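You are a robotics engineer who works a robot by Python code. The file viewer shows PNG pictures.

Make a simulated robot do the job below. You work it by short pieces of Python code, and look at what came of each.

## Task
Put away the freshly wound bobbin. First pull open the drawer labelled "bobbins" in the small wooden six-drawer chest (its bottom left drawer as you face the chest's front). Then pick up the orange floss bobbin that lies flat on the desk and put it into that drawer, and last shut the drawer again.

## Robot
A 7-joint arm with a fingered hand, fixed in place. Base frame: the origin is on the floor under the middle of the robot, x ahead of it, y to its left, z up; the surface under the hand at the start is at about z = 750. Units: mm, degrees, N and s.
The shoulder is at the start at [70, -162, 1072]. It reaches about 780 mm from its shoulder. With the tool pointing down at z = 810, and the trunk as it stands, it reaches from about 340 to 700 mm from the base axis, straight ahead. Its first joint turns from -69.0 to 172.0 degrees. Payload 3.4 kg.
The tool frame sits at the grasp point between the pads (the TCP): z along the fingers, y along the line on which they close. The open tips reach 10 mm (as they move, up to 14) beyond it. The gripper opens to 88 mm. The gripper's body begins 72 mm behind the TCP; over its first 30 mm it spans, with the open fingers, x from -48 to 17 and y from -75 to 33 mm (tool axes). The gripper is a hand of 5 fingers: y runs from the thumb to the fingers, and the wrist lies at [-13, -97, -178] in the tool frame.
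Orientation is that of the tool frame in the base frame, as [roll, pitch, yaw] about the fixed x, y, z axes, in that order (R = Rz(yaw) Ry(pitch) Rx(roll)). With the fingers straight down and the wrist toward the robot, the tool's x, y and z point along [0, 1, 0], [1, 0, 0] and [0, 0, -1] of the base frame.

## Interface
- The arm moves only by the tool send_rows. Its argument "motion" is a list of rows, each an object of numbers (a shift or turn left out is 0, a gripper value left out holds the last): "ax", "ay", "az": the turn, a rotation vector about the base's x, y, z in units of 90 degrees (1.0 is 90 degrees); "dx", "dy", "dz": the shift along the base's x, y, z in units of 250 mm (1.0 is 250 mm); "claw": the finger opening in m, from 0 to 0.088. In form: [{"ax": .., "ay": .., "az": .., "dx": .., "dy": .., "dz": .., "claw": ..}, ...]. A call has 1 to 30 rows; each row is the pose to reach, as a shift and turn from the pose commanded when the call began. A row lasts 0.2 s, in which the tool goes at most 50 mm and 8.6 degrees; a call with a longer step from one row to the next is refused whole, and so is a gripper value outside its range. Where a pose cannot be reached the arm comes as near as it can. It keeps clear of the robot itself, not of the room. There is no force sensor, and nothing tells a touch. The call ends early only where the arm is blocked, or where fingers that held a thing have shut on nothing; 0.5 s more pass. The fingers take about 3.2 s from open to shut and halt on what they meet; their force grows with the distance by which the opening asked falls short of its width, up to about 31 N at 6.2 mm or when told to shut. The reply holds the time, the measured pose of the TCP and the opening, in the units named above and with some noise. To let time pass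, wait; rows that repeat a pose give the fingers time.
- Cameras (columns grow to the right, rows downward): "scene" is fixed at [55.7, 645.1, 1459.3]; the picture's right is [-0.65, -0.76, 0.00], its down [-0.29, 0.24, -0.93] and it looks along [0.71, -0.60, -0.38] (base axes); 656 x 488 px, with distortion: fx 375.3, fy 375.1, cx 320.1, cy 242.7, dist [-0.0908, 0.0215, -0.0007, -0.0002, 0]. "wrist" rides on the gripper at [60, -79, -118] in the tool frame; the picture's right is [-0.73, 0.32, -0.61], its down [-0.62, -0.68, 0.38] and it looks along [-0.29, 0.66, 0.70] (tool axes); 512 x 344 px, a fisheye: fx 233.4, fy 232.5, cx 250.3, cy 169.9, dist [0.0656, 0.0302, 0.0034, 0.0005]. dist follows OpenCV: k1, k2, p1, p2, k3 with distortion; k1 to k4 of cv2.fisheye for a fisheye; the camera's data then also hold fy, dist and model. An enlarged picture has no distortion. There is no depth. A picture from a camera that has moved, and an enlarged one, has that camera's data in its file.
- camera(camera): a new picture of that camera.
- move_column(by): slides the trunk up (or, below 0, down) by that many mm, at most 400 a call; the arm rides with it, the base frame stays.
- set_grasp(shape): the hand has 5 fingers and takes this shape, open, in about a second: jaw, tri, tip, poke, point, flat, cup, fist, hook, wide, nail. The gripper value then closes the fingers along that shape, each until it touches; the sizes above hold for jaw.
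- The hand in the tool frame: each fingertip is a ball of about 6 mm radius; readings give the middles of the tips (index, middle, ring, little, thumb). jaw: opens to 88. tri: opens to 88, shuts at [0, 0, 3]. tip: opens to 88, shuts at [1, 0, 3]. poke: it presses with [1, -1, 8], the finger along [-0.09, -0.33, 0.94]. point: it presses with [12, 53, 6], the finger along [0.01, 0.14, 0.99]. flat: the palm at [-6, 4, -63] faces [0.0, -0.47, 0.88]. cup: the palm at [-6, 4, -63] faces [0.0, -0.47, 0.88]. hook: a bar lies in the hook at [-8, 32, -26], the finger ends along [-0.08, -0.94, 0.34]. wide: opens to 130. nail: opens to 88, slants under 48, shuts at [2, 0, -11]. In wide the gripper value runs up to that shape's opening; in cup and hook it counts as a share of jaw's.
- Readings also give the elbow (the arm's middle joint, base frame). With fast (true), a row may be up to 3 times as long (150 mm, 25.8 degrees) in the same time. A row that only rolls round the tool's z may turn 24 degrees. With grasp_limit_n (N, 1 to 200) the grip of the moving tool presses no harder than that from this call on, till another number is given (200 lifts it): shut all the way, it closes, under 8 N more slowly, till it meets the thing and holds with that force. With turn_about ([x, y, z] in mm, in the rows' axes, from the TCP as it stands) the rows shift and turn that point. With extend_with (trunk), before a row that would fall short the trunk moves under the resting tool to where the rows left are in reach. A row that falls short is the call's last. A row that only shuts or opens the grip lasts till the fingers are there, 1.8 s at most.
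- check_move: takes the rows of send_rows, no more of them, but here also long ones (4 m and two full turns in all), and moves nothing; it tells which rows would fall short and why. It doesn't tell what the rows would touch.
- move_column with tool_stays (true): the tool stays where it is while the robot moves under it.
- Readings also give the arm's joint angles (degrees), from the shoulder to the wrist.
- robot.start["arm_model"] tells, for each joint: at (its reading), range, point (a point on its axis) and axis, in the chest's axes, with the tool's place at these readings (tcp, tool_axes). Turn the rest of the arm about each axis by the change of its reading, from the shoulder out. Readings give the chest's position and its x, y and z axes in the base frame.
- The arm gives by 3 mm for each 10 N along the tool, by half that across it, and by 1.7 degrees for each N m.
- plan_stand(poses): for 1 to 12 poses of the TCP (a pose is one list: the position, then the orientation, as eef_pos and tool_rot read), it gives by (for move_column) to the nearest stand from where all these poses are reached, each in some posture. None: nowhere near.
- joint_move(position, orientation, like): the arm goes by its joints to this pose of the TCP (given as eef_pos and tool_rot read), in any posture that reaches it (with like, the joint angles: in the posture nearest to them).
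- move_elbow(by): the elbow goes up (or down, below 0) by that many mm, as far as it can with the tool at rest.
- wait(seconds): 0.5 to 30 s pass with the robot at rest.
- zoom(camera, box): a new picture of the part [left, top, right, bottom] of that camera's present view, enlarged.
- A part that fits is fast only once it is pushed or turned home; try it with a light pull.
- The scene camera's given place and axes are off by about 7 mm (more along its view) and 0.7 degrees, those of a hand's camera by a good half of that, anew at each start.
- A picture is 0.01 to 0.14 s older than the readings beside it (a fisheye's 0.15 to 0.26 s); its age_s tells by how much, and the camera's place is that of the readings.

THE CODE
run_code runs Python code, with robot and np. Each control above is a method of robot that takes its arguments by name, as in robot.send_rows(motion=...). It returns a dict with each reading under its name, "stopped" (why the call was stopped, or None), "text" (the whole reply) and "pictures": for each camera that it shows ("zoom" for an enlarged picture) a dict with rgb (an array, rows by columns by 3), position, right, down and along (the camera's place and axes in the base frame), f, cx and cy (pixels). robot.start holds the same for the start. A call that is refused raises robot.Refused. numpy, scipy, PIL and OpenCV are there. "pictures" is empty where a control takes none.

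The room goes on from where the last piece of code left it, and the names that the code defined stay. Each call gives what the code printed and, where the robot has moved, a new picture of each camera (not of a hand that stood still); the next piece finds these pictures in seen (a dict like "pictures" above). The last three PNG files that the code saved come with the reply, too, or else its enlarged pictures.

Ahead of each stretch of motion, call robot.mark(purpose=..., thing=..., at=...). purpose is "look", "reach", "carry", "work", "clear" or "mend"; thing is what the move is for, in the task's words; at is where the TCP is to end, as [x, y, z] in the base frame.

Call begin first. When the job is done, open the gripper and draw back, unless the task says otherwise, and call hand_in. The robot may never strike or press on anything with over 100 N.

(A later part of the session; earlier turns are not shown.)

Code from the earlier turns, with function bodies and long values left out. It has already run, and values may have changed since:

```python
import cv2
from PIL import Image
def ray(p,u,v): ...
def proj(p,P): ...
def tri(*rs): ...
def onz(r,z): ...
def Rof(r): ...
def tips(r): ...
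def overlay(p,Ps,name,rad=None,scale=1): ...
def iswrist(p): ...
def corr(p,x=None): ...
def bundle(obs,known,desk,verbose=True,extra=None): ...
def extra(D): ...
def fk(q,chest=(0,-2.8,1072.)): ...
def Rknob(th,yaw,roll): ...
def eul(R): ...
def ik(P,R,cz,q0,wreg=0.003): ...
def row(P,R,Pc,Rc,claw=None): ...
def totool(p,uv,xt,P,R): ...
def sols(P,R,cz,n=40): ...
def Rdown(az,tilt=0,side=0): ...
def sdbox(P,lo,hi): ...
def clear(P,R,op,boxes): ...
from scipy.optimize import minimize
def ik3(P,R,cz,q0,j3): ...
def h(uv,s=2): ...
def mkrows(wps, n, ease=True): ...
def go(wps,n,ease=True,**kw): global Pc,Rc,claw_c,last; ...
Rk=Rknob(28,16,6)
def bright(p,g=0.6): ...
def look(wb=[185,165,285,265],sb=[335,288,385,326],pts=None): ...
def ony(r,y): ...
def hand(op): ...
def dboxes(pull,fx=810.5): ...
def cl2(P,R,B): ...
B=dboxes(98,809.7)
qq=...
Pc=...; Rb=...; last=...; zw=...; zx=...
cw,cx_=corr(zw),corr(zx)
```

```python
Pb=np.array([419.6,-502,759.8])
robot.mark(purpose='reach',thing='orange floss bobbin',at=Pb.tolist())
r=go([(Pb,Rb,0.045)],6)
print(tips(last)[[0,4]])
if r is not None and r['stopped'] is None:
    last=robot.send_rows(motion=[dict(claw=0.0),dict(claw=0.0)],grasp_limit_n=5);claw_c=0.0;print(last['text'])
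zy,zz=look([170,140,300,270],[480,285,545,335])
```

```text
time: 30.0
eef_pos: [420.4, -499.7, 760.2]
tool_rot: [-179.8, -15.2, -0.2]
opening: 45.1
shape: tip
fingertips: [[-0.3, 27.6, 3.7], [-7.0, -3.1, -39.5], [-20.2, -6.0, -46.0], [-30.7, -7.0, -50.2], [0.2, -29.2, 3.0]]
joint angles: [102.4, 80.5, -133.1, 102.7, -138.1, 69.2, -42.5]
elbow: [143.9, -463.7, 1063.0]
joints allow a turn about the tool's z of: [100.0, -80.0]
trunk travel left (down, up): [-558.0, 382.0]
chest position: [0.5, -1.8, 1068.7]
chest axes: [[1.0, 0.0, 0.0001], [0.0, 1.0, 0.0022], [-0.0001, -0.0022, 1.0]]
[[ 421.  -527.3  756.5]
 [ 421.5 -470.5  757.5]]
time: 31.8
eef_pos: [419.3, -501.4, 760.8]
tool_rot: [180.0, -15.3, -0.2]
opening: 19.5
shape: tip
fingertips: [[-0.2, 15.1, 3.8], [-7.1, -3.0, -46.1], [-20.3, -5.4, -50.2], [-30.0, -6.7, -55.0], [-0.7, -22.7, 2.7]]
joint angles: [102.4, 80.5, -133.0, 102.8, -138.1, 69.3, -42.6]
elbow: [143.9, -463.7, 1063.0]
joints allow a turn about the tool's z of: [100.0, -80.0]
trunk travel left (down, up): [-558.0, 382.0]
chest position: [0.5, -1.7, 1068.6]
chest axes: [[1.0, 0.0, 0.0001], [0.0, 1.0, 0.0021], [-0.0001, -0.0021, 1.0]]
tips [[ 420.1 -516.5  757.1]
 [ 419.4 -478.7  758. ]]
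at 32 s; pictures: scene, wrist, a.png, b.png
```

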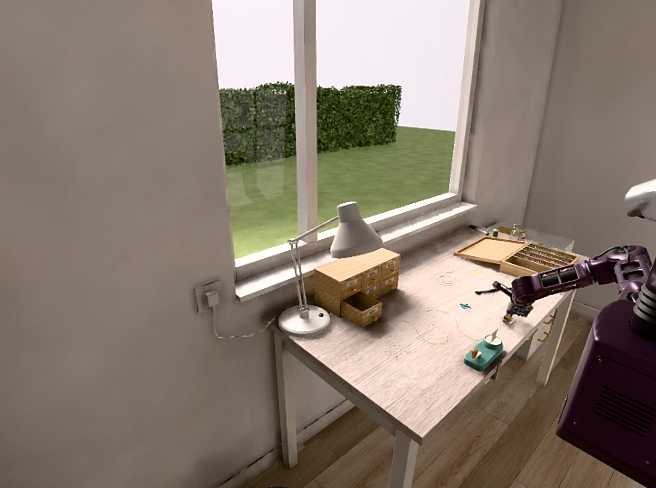

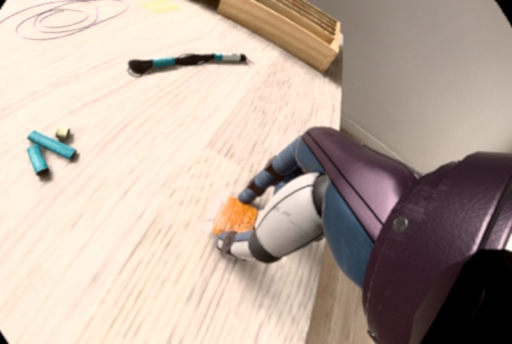

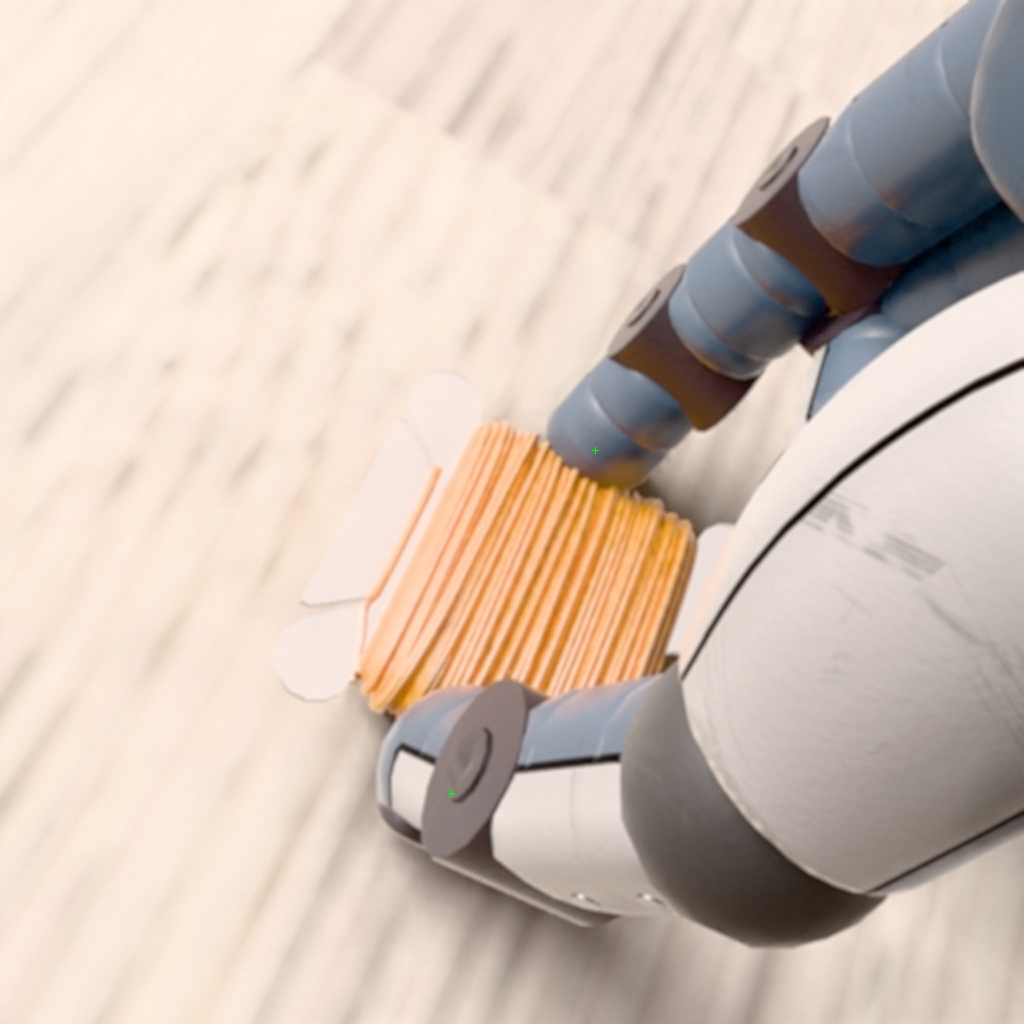

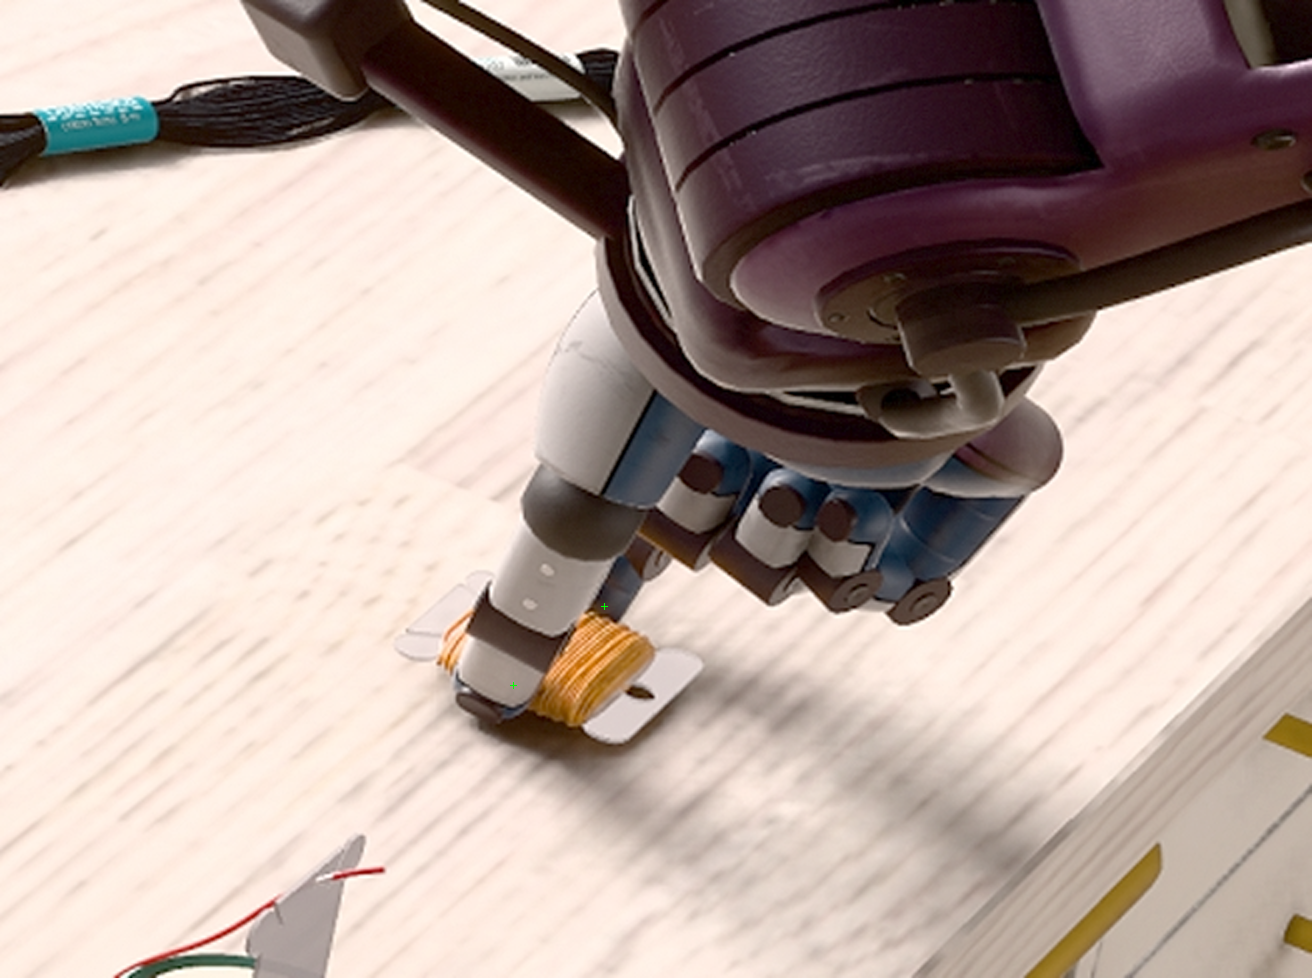

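```python
robot.mark(purpose='carry',thing='orange floss bobbin',at=[775,-133,775])
r=go([(Pc+[0,0,40],Rb,None)],6)
zA,zB=look([170,140,300,270],[480,280,545,330])
zC=robot.zoom(camera='scene',box=[325,275,400,335])['pictures']['zoom']
cor=[[712,-97.3,814.5],[712,-191.3,814.5],[712,-97.3,756],[809.7,-97.3,814.5],[809.7,-191.3,814.5],[795.7,-144.4,841.4],[698,-144.4,775.4]]
overlay(bright(corr(zC)),np.array(cor),'c.png',scale=2)
```

```text
time: 33.1
eef_pos: [418.0, -501.2, 796.1]
tool_rot: [-180.0, -15.2, -0.1]
opening: 0.5
shape: tip
fingertips: [[0.8, 5.0, 4.3], [-6.8, -2.6, -40.3], [-21.6, -5.1, -46.0], [-29.7, -6.9, -51.7], [0.7, -10.6, 3.0]]
joint angles: [106.9, 84.3, -129.3, 106.1, -136.1, 75.1, -49.0]
elbow: [126.1, -466.1, 1065.5]
joints allow a turn about the tool's z of: [70.0, -70.0]
trunk travel left (down, up): [-554.0, 386.0]
chest position: [0.7, -2.1, 1068.6]
chest axes: [[1.0, 0.0, -0.0001], [0.0, 1.0, 0.0025], [0.0001, -0.0025, 1.0]]
stopped in row 6: the held thing left the tool; the commanded pose is now the measured one
tips [[ 419.9 -506.2  792.2]
 [ 419.5 -490.6  793.4]]
at 33 s; pictures: scene, wrist, a.png, b.png, c.png
```

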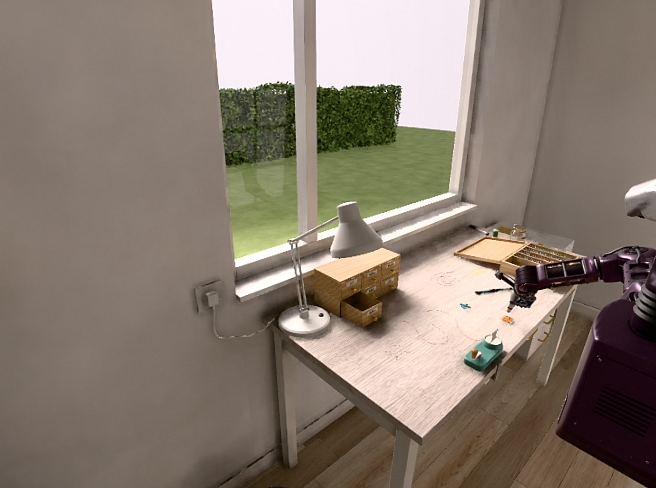

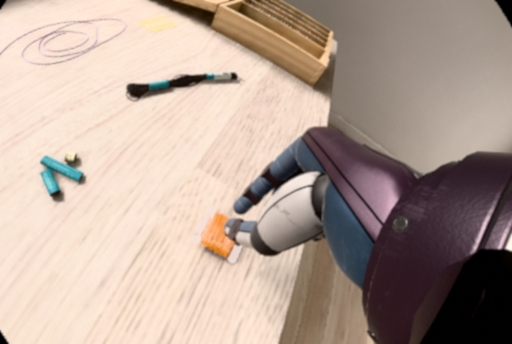

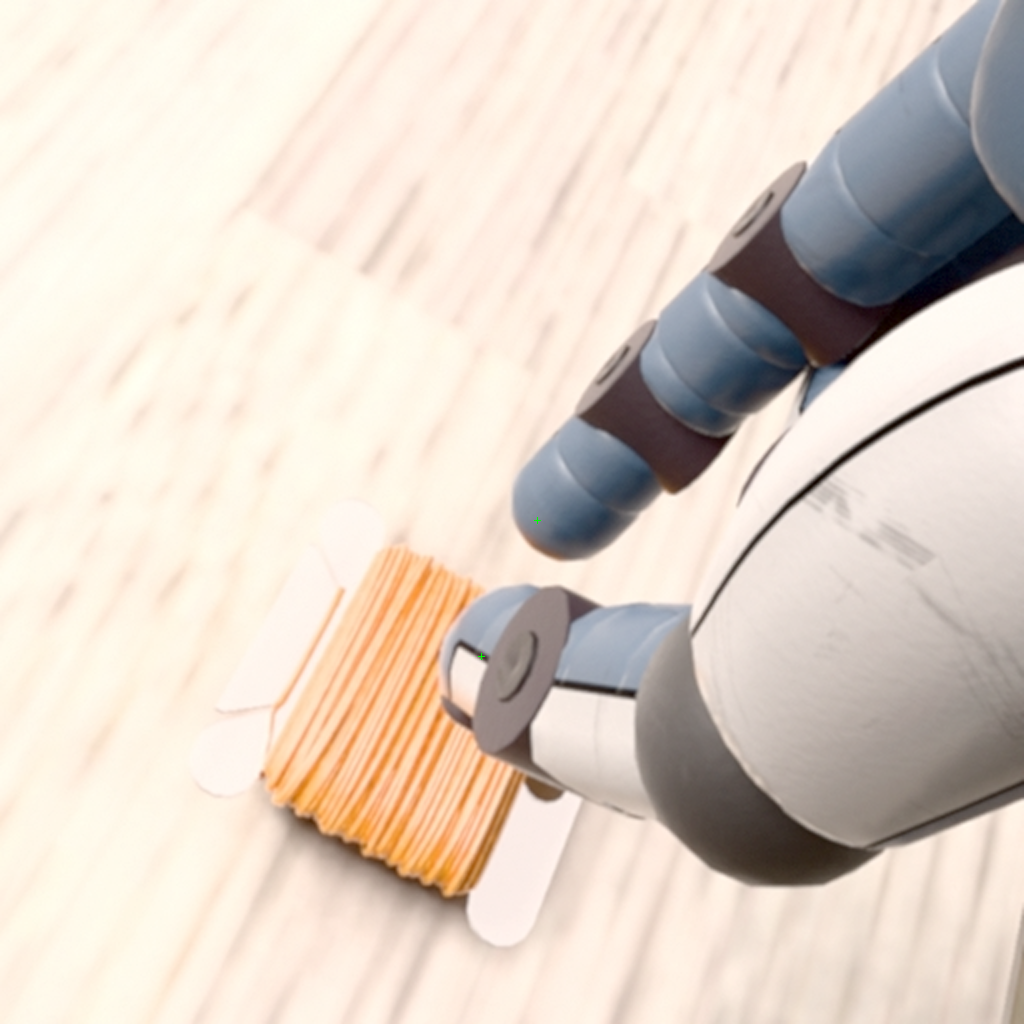

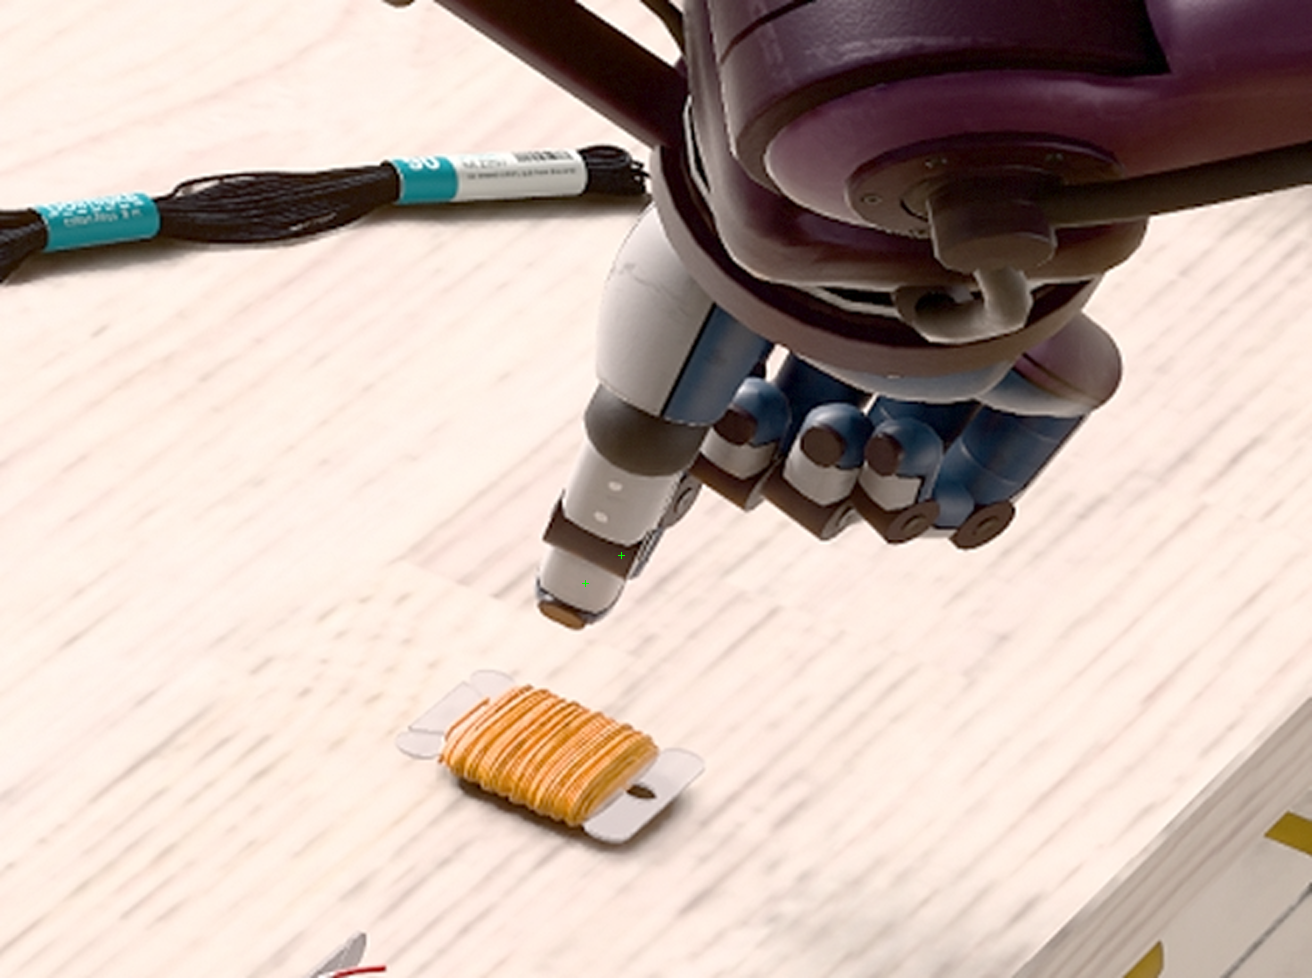

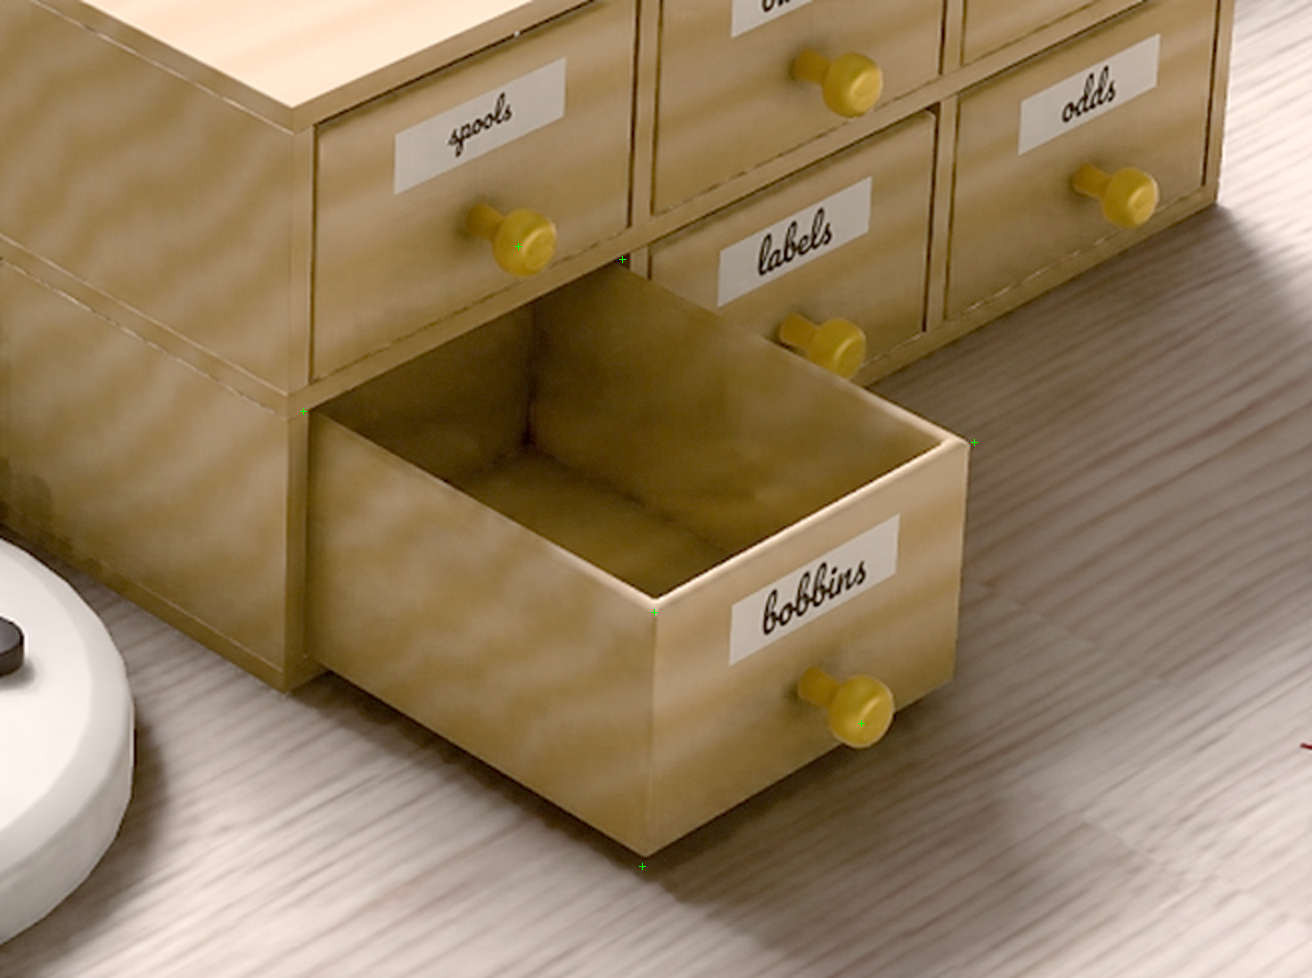

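```python
Pc=np.array(last['eef_pos']);Rc=Rof(last)
def T2v(pa,a,pb,b): 
    P,e=tri(ray(corr(pa),*h(a)),ray(corr(pb),*h(b)));return P,e[0]
print('hover');
for n,a,b in [('screw1',(572,991),(550,461)),('screw2',(648,971),(571,421)),('slit',(245,671),(412,623)),('hole',(569,739),(646,687)),('desk',(260,198),(392,464)),('index',(657,326),(664,423)),('nail',(376,955),(486,585))]:print(n,*T2v(zw,a,zx,b))
print('grasp')
for n,a,b in [('screw1',(585,898),(530,603)),('screw2',(650,899),(546,570)),('slit',(302,603),(405,631)),('desk',(315,62),(392,464)),('thr end',(356,676),(436,666)),('nail',(415,825),(479,705))]:print(n,*T2v(zy,a,zz,b))
print('after')
for n,a,b in [('slit',(216,710),(407,729)),('slit2',(318,548),(468,682)),('hole',(544,779),(641,791)),('desk',(246,212),(400,562)),('thr end',(262,775),(438,763))]:print(n,*T2v(zA,a,zB,b))
for n,a,z in [('farL',(392,547),756.5),('nearL',(270,795),754),('nearR',(455,896),754),('near mid',(360,848),754),('far mid',(478,583),756.5),('hole',(544,779),755),('lobeNL',(225,760),755),('lobeNR',(505,910),755),('lobeFL',(351,530),755)]:
    print(n,onz(ray(corr(zA),*h(a)),z))
def crop(p,box,s):
    return cv2.resize(bright(p,.8)['rgb'][box[1]:box[3],box[0]:box[2]],None,fx=s,fy=s,interpolation=cv2.INTER_CUBIC)
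Image.fromarray(crop(zz,(180,250,380,400),6)).save('a.png')
zD=robot.zoom(camera='scene',box=[498,312,518,328])['pictures']['zoom']
Image.fromarray(crop(zD,(170,130,480,360),4)).save('b.png')
```

```text
hover
screw1 [ 412.3 -456.6  816.9] 1.9
screw2 [ 410.7 -456.9  825.5] 1.9
slit [ 439.3 -490.1  755.4] 2.1
hole [ 404.3 -500.8  755.8] 1.4
desk [ 467.  -545.1  751.5] 2.7
index [ 420.  -528.5  790.6] 1.4
nail [ 419.7 -462.4  785.7] 1.9
grasp
screw1 [ 413.8 -465.2  784.1] 1.4
screw2 [ 412.  -463.9  792.3] 1.5
slit [ 439.6 -487.5  754.9] 1.8
desk [ 467.4 -544.7  751.7] 2.2
thr end [ 432.3 -484.9  752.6] 2.0
nail [ 421.6 -475.5  754.3] 1.3
after
slit [ 438.9 -488.6  754.3] 2.7
slit2 [ 437.9 -509.4  755.6] 2.7
hole [ 403.6 -498.4  755.9] 2.3
desk [ 466.9 -548.2  749.8] 2.8
thr end [ 431.5 -485.4  752.5] 2.9
farL [ 428.3 -515.1  756.5]
nearL [ 427.3 -485.   754. ]
nearR [ 405.2 -484.9  754. ]
near mid [ 416.4 -484.6  754. ]
far mid [ 417.6 -516.5  756.5]
hole [ 401.4 -500.4  755. ]
lobeNL [ 433.2 -485.6  755. ]
lobeNR [ 399.9 -485.7  755. ]
lobeFL [ 433.3 -515.2  755. ]
at 33 s; pictures: a.png, b.png
```

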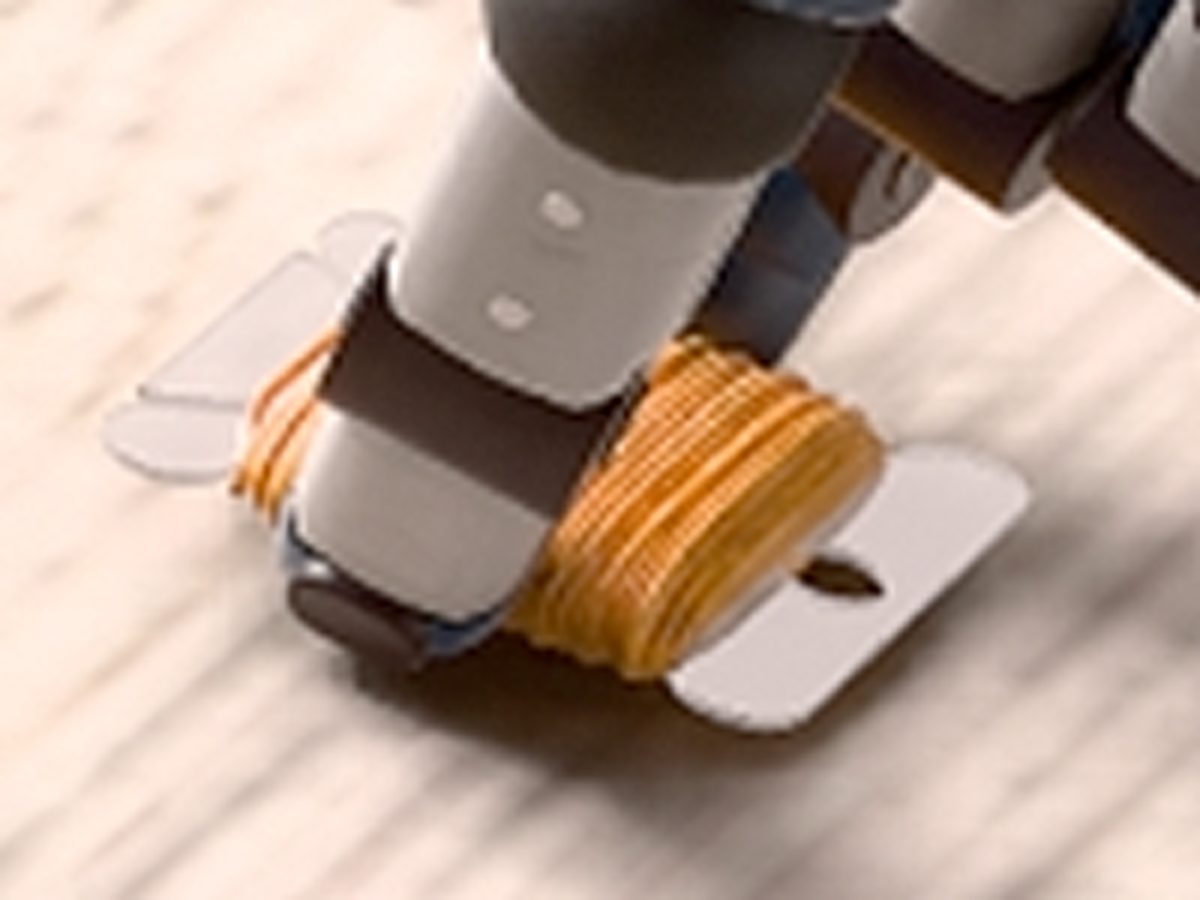

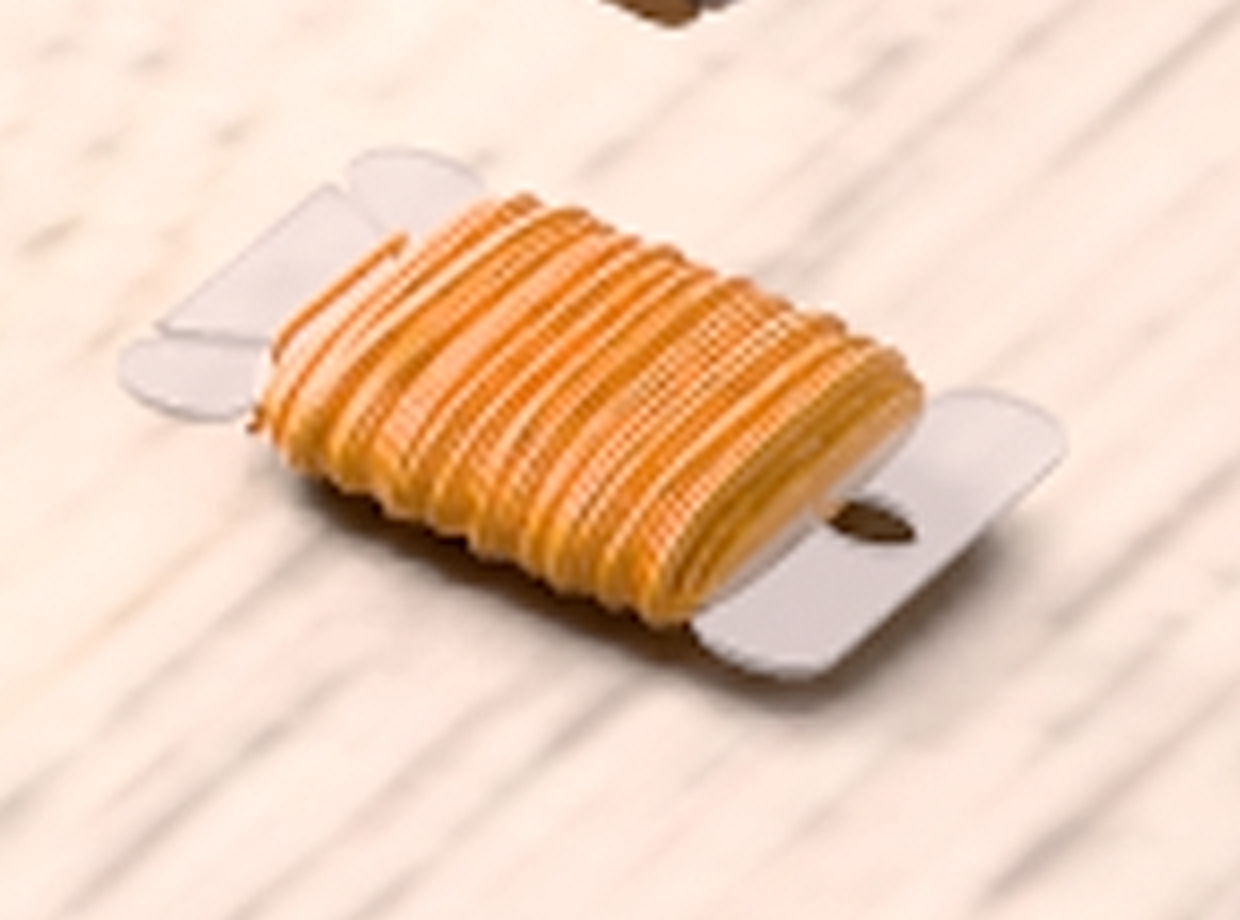

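```python
robot.mark(purpose='mend',thing='orange floss bobbin',at=[419,-501,756])
last=robot.set_grasp(shape='nail');claw_c=0.088;print(last['opening'],last['fingertips'])
Rn=Rdown(-90,0,1)
r=go([([419,-501,785],Rdown(-90,0,8),0.042),([419.3,-501,770],Rn,0.042)],10)
zE,zF=look([170,140,300,270],[480,285,545,335])
```

```text
80.9 [[0.6, 47.8, 2.6], [-6.8, -2.6, -40.3], [-21.6, -5.1, -46.0], [-29.7, -6.9, -51.7], [0.7, -49.0, 1.9]]
time: 36.6
eef_pos: [419.0, -501.0, 770.7]
tool_rot: [180.0, -0.8, -0.1]
opening: 43.1
shape: nail
fingertips: [[-0.3, 27.9, -10.9], [-7.8, -1.9, -39.9], [-21.0, -5.5, -45.8], [-31.2, -7.2, -52.9], [0.7, -28.4, -12.2]]
joint angles: [102.3, 73.8, -130.2, 95.1, -124.6, 77.9, -56.8]
elbow: [179.1, -451.7, 1071.1]
joints allow a turn about the tool's z of: [40.0, -80.0]
trunk travel left (down, up): [-554.0, 386.0]
chest position: [1.0, -2.1, 1068.6]
chest axes: [[1.0, 0.0, -0.0004], [0.0, 1.0, 0.0025], [0.0004, -0.0025, 1.0]]
tips [[ 418.5 -528.9  781.6]
 [ 419.6 -472.6  782.9]]
at 37 s; pictures: scene, wrist, a.png, b.png
```

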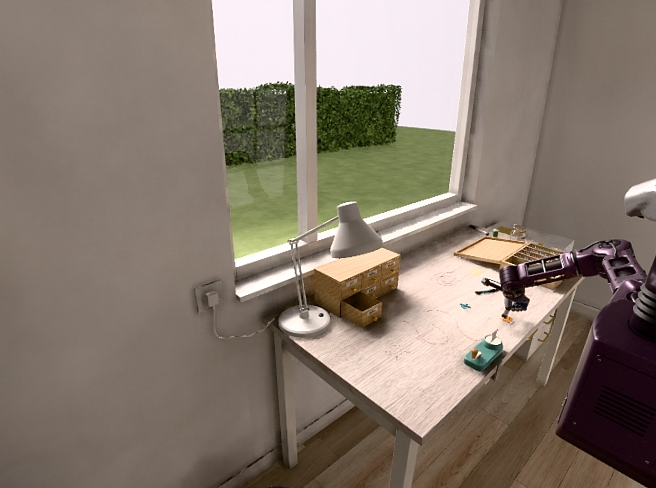

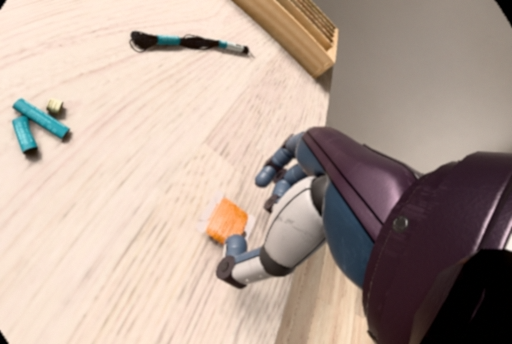

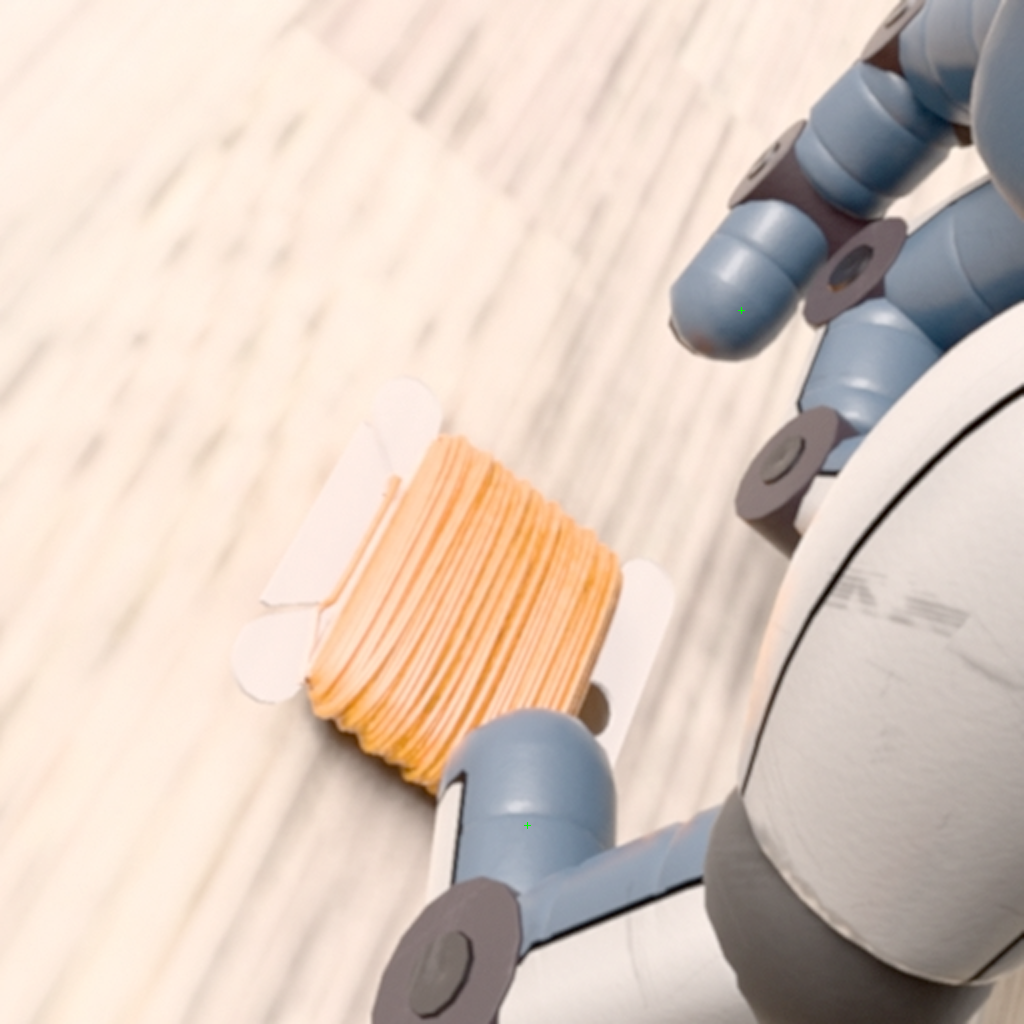

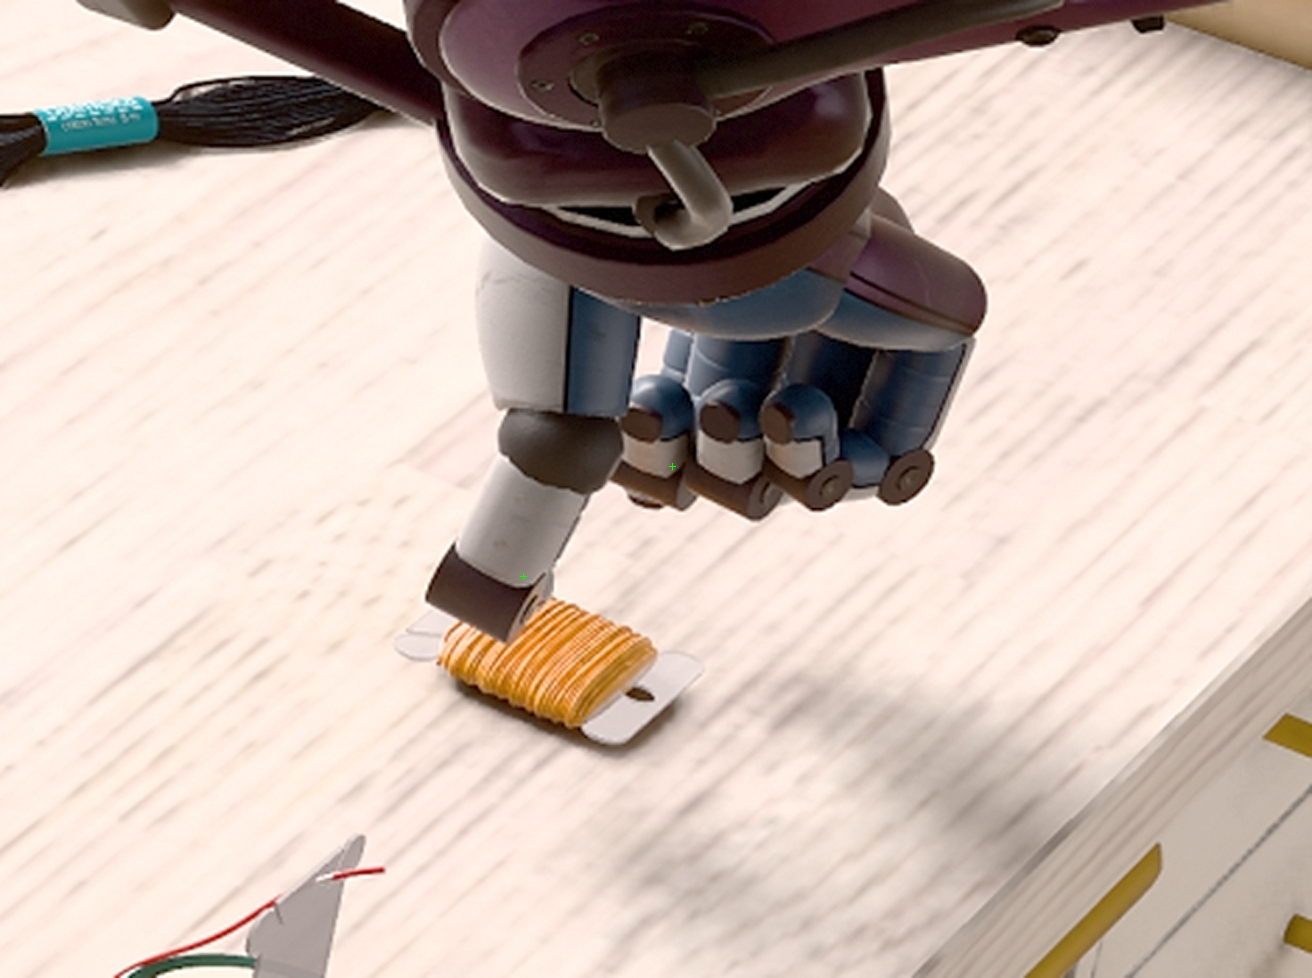

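```python
for n,a,z in [('farL',(448,436),756.5),('farR',(618,560),756.5),('nearL',(315,712),754),('near mid',(425,790),754),('hole',(590,707),755),('lobeNL',(272,660),755),('lobeFR',(640,597),755),('lobeFL',(406,412),755)]:
    print(n,onz(ray(corr(zE),*h(a)),z))
Pb=np.array([419.0,-500.3,744.8])
robot.mark(purpose='mend',thing='orange floss bobbin',at=Pb.tolist())
r=go([(Pb,Rn,None)],6)
print(tips(last)[[0,4]])
if r is not None and r['stopped'] is None:
    last=robot.send_rows(motion=[dict(claw=0.0),dict(claw=0.0)],grasp_limit_n=5);claw_c=0.0;print(last['text'])
zG,zH=look([170,140,300,270],[480,285,545,335])
```

```text
farL [ 430.8 -513.2  756.5]
farR [ 408.  -513.8  756.5]
nearL [ 428.9 -483.   754. ]
near mid [ 415.9 -482.8  754. ]
hole [ 403.8 -499.   755. ]
lobeNL [ 435.1 -484.3  755. ]
lobeFR [ 403.2 -512.8  755. ]
lobeFL [ 435.4 -513.4  755. ]
time: 38.1
eef_pos: [418.0, -499.6, 745.3]
tool_rot: [179.9, -0.8, -0.2]
opening: 43.3
shape: nail
fingertips: [[-0.3, 27.9, -10.9], [-7.8, -1.9, -39.9], [-21.0, -5.5, -45.8], [-31.2, -7.2, -52.9], [0.7, -28.4, -12.2]]
joint angles: [98.1, 71.9, -130.7, 93.0, -125.5, 74.3, -53.9]
elbow: [186.7, -447.6, 1064.7]
joints allow a turn about the tool's z of: [50.0, -70.0]
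trunk travel left (down, up): [-554.0, 386.0]
chest position: [0.7, -1.8, 1068.7]
chest axes: [[1.0, 0.0, -0.0001], [0.0, 1.0, 0.0023], [0.0001, -0.0023, 1.0]]
[[ 417.4 -527.5  756.2]
 [ 418.6 -471.2  757.5]]
time: 40.3
eef_pos: [419.9, -499.3, 746.7]
tool_rot: [-179.9, -0.9, 0.0]
opening: 25.3
shape: nail
fingertips: [[2.8, 15.2, -9.9], [-8.2, -2.4, -44.9], [-20.5, -5.7, -49.6], [-29.6, -7.2, -55.4], [0.6, -23.9, -10.6]]
joint angles: [98.2, 72.0, -130.6, 93.0, -125.3, 74.2, -54.1]
elbow: [186.7, -447.6, 1064.7]
joints allow a turn about the tool's z of: [50.0, -70.0]
trunk travel left (down, up): [-554.0, 386.0]
chest position: [-0.6, -2.6, 1068.2]
chest axes: [[1.0, 0.0001, 0.0], [-0.0001, 1.0, 0.0019], [0.0, -0.0019, 1.0]]
tips [[ 422.5 -514.5  756.6]
 [ 420.3 -475.4  757.3]]
at 40 s; pictures: scene, wrist, a.png, b.png
```

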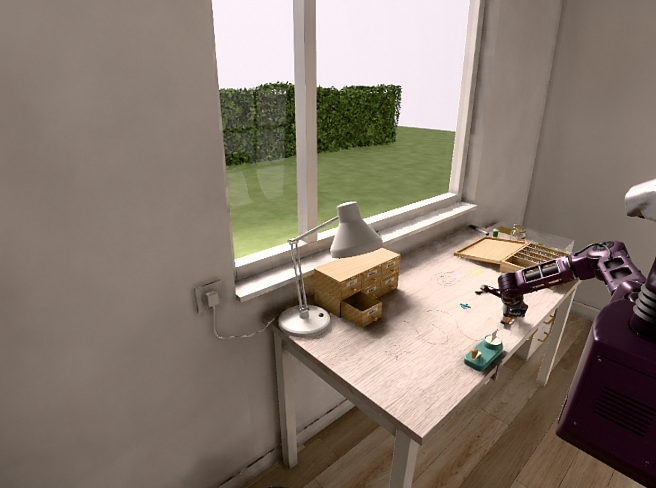

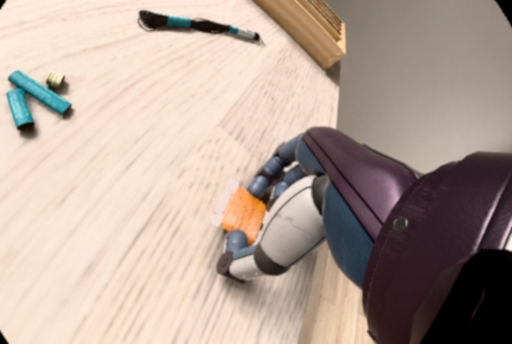

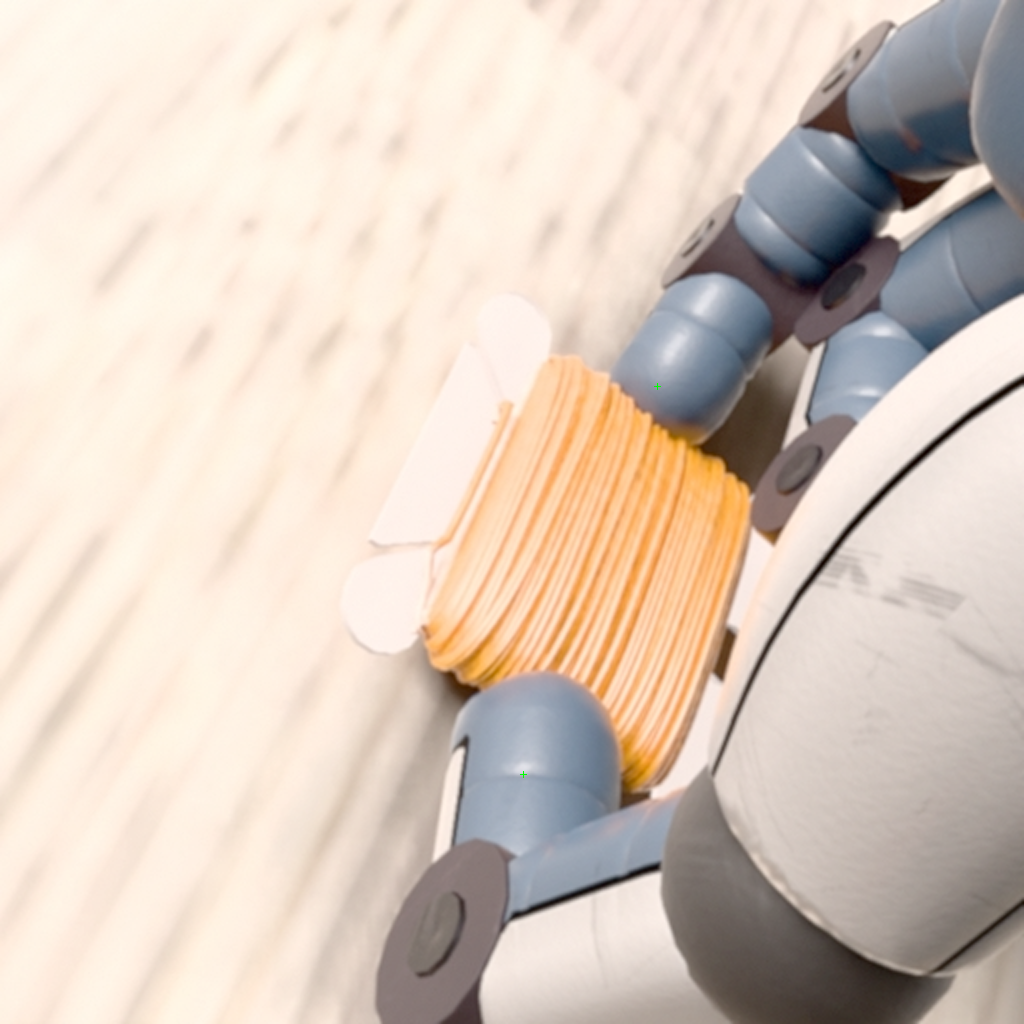

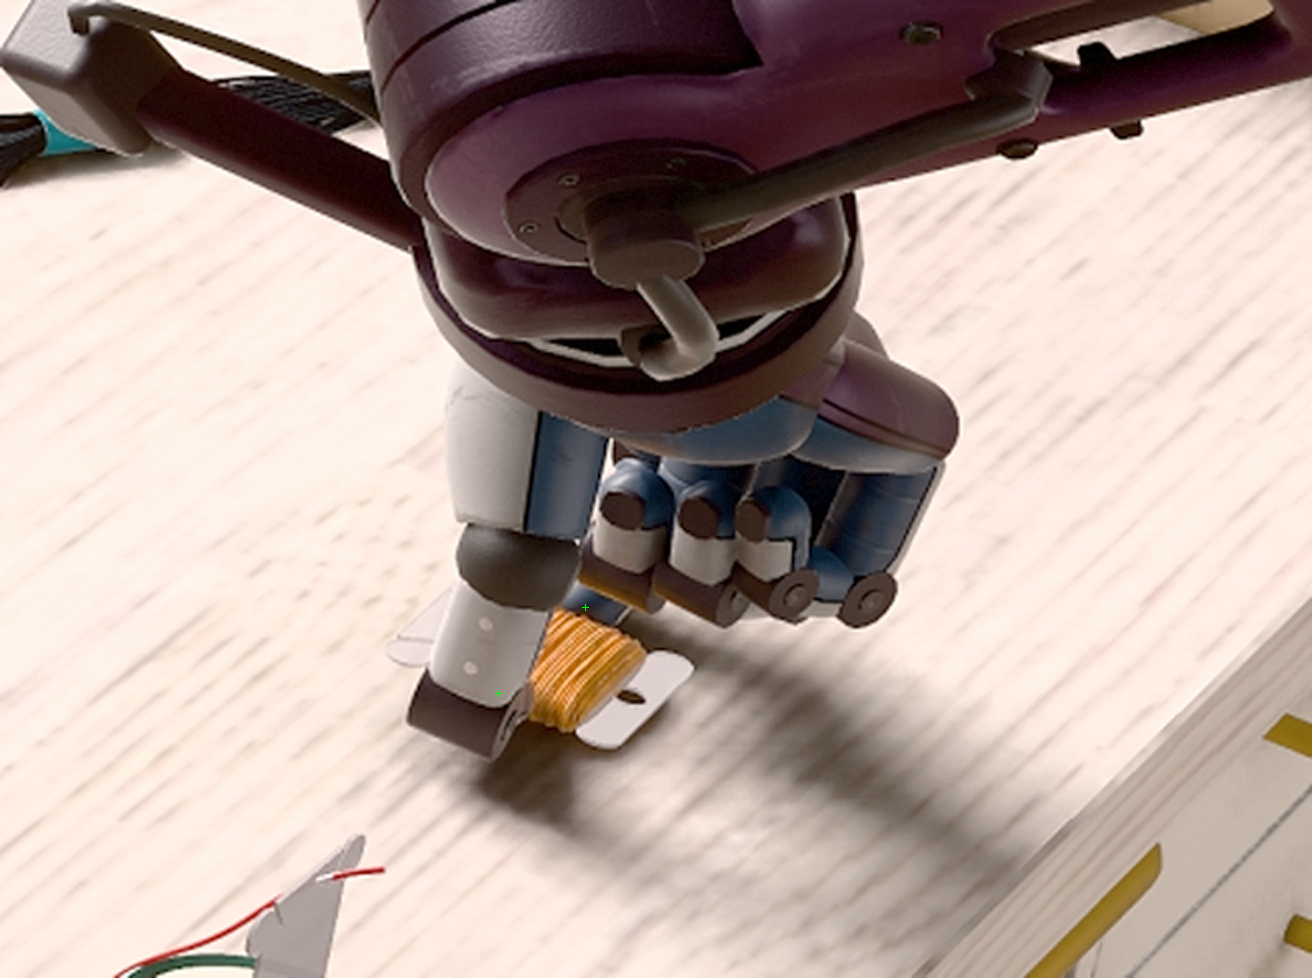

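```python
robot.mark(purpose='carry',thing='orange floss bobbin',at=[775,-135,780])
r=go([(Pc+[0,0,28],Rn,None)],4,ease=False)
if r['stopped']: Pc=np.array(last['eef_pos']);Rc=Rof(last)
zI,zJ=look([170,140,300,290],[480,285,545,335])
```

```text
time: 41.5
eef_pos: [418.0, -501.1, 773.6]
tool_rot: [180.0, -0.9, 0.0]
opening: 25.1
shape: nail
fingertips: [[3.4, 14.0, -10.5], [-8.5, -1.6, -47.9], [-21.7, -5.0, -52.7], [-30.8, -4.8, -57.8], [0.6, -23.9, -10.6]]
joint angles: [102.0, 74.3, -129.0, 95.5, -124.9, 78.7, -57.3]
elbow: [175.8, -452.5, 1072.6]
joints allow a turn about the tool's z of: [30.0, -80.0]
trunk travel left (down, up): [-554.0, 386.0]
chest position: [0.2, -1.2, 1068.9]
chest axes: [[1.0, 0.0, -0.0003], [0.0, 1.0, 0.0024], [0.0003, -0.0024, 1.0]]
tips [[ 421.2 -515.1  784.2]
 [ 418.4 -477.2  784.2]]
at 41 s; pictures: scene, wrist, a.png, b.png
```

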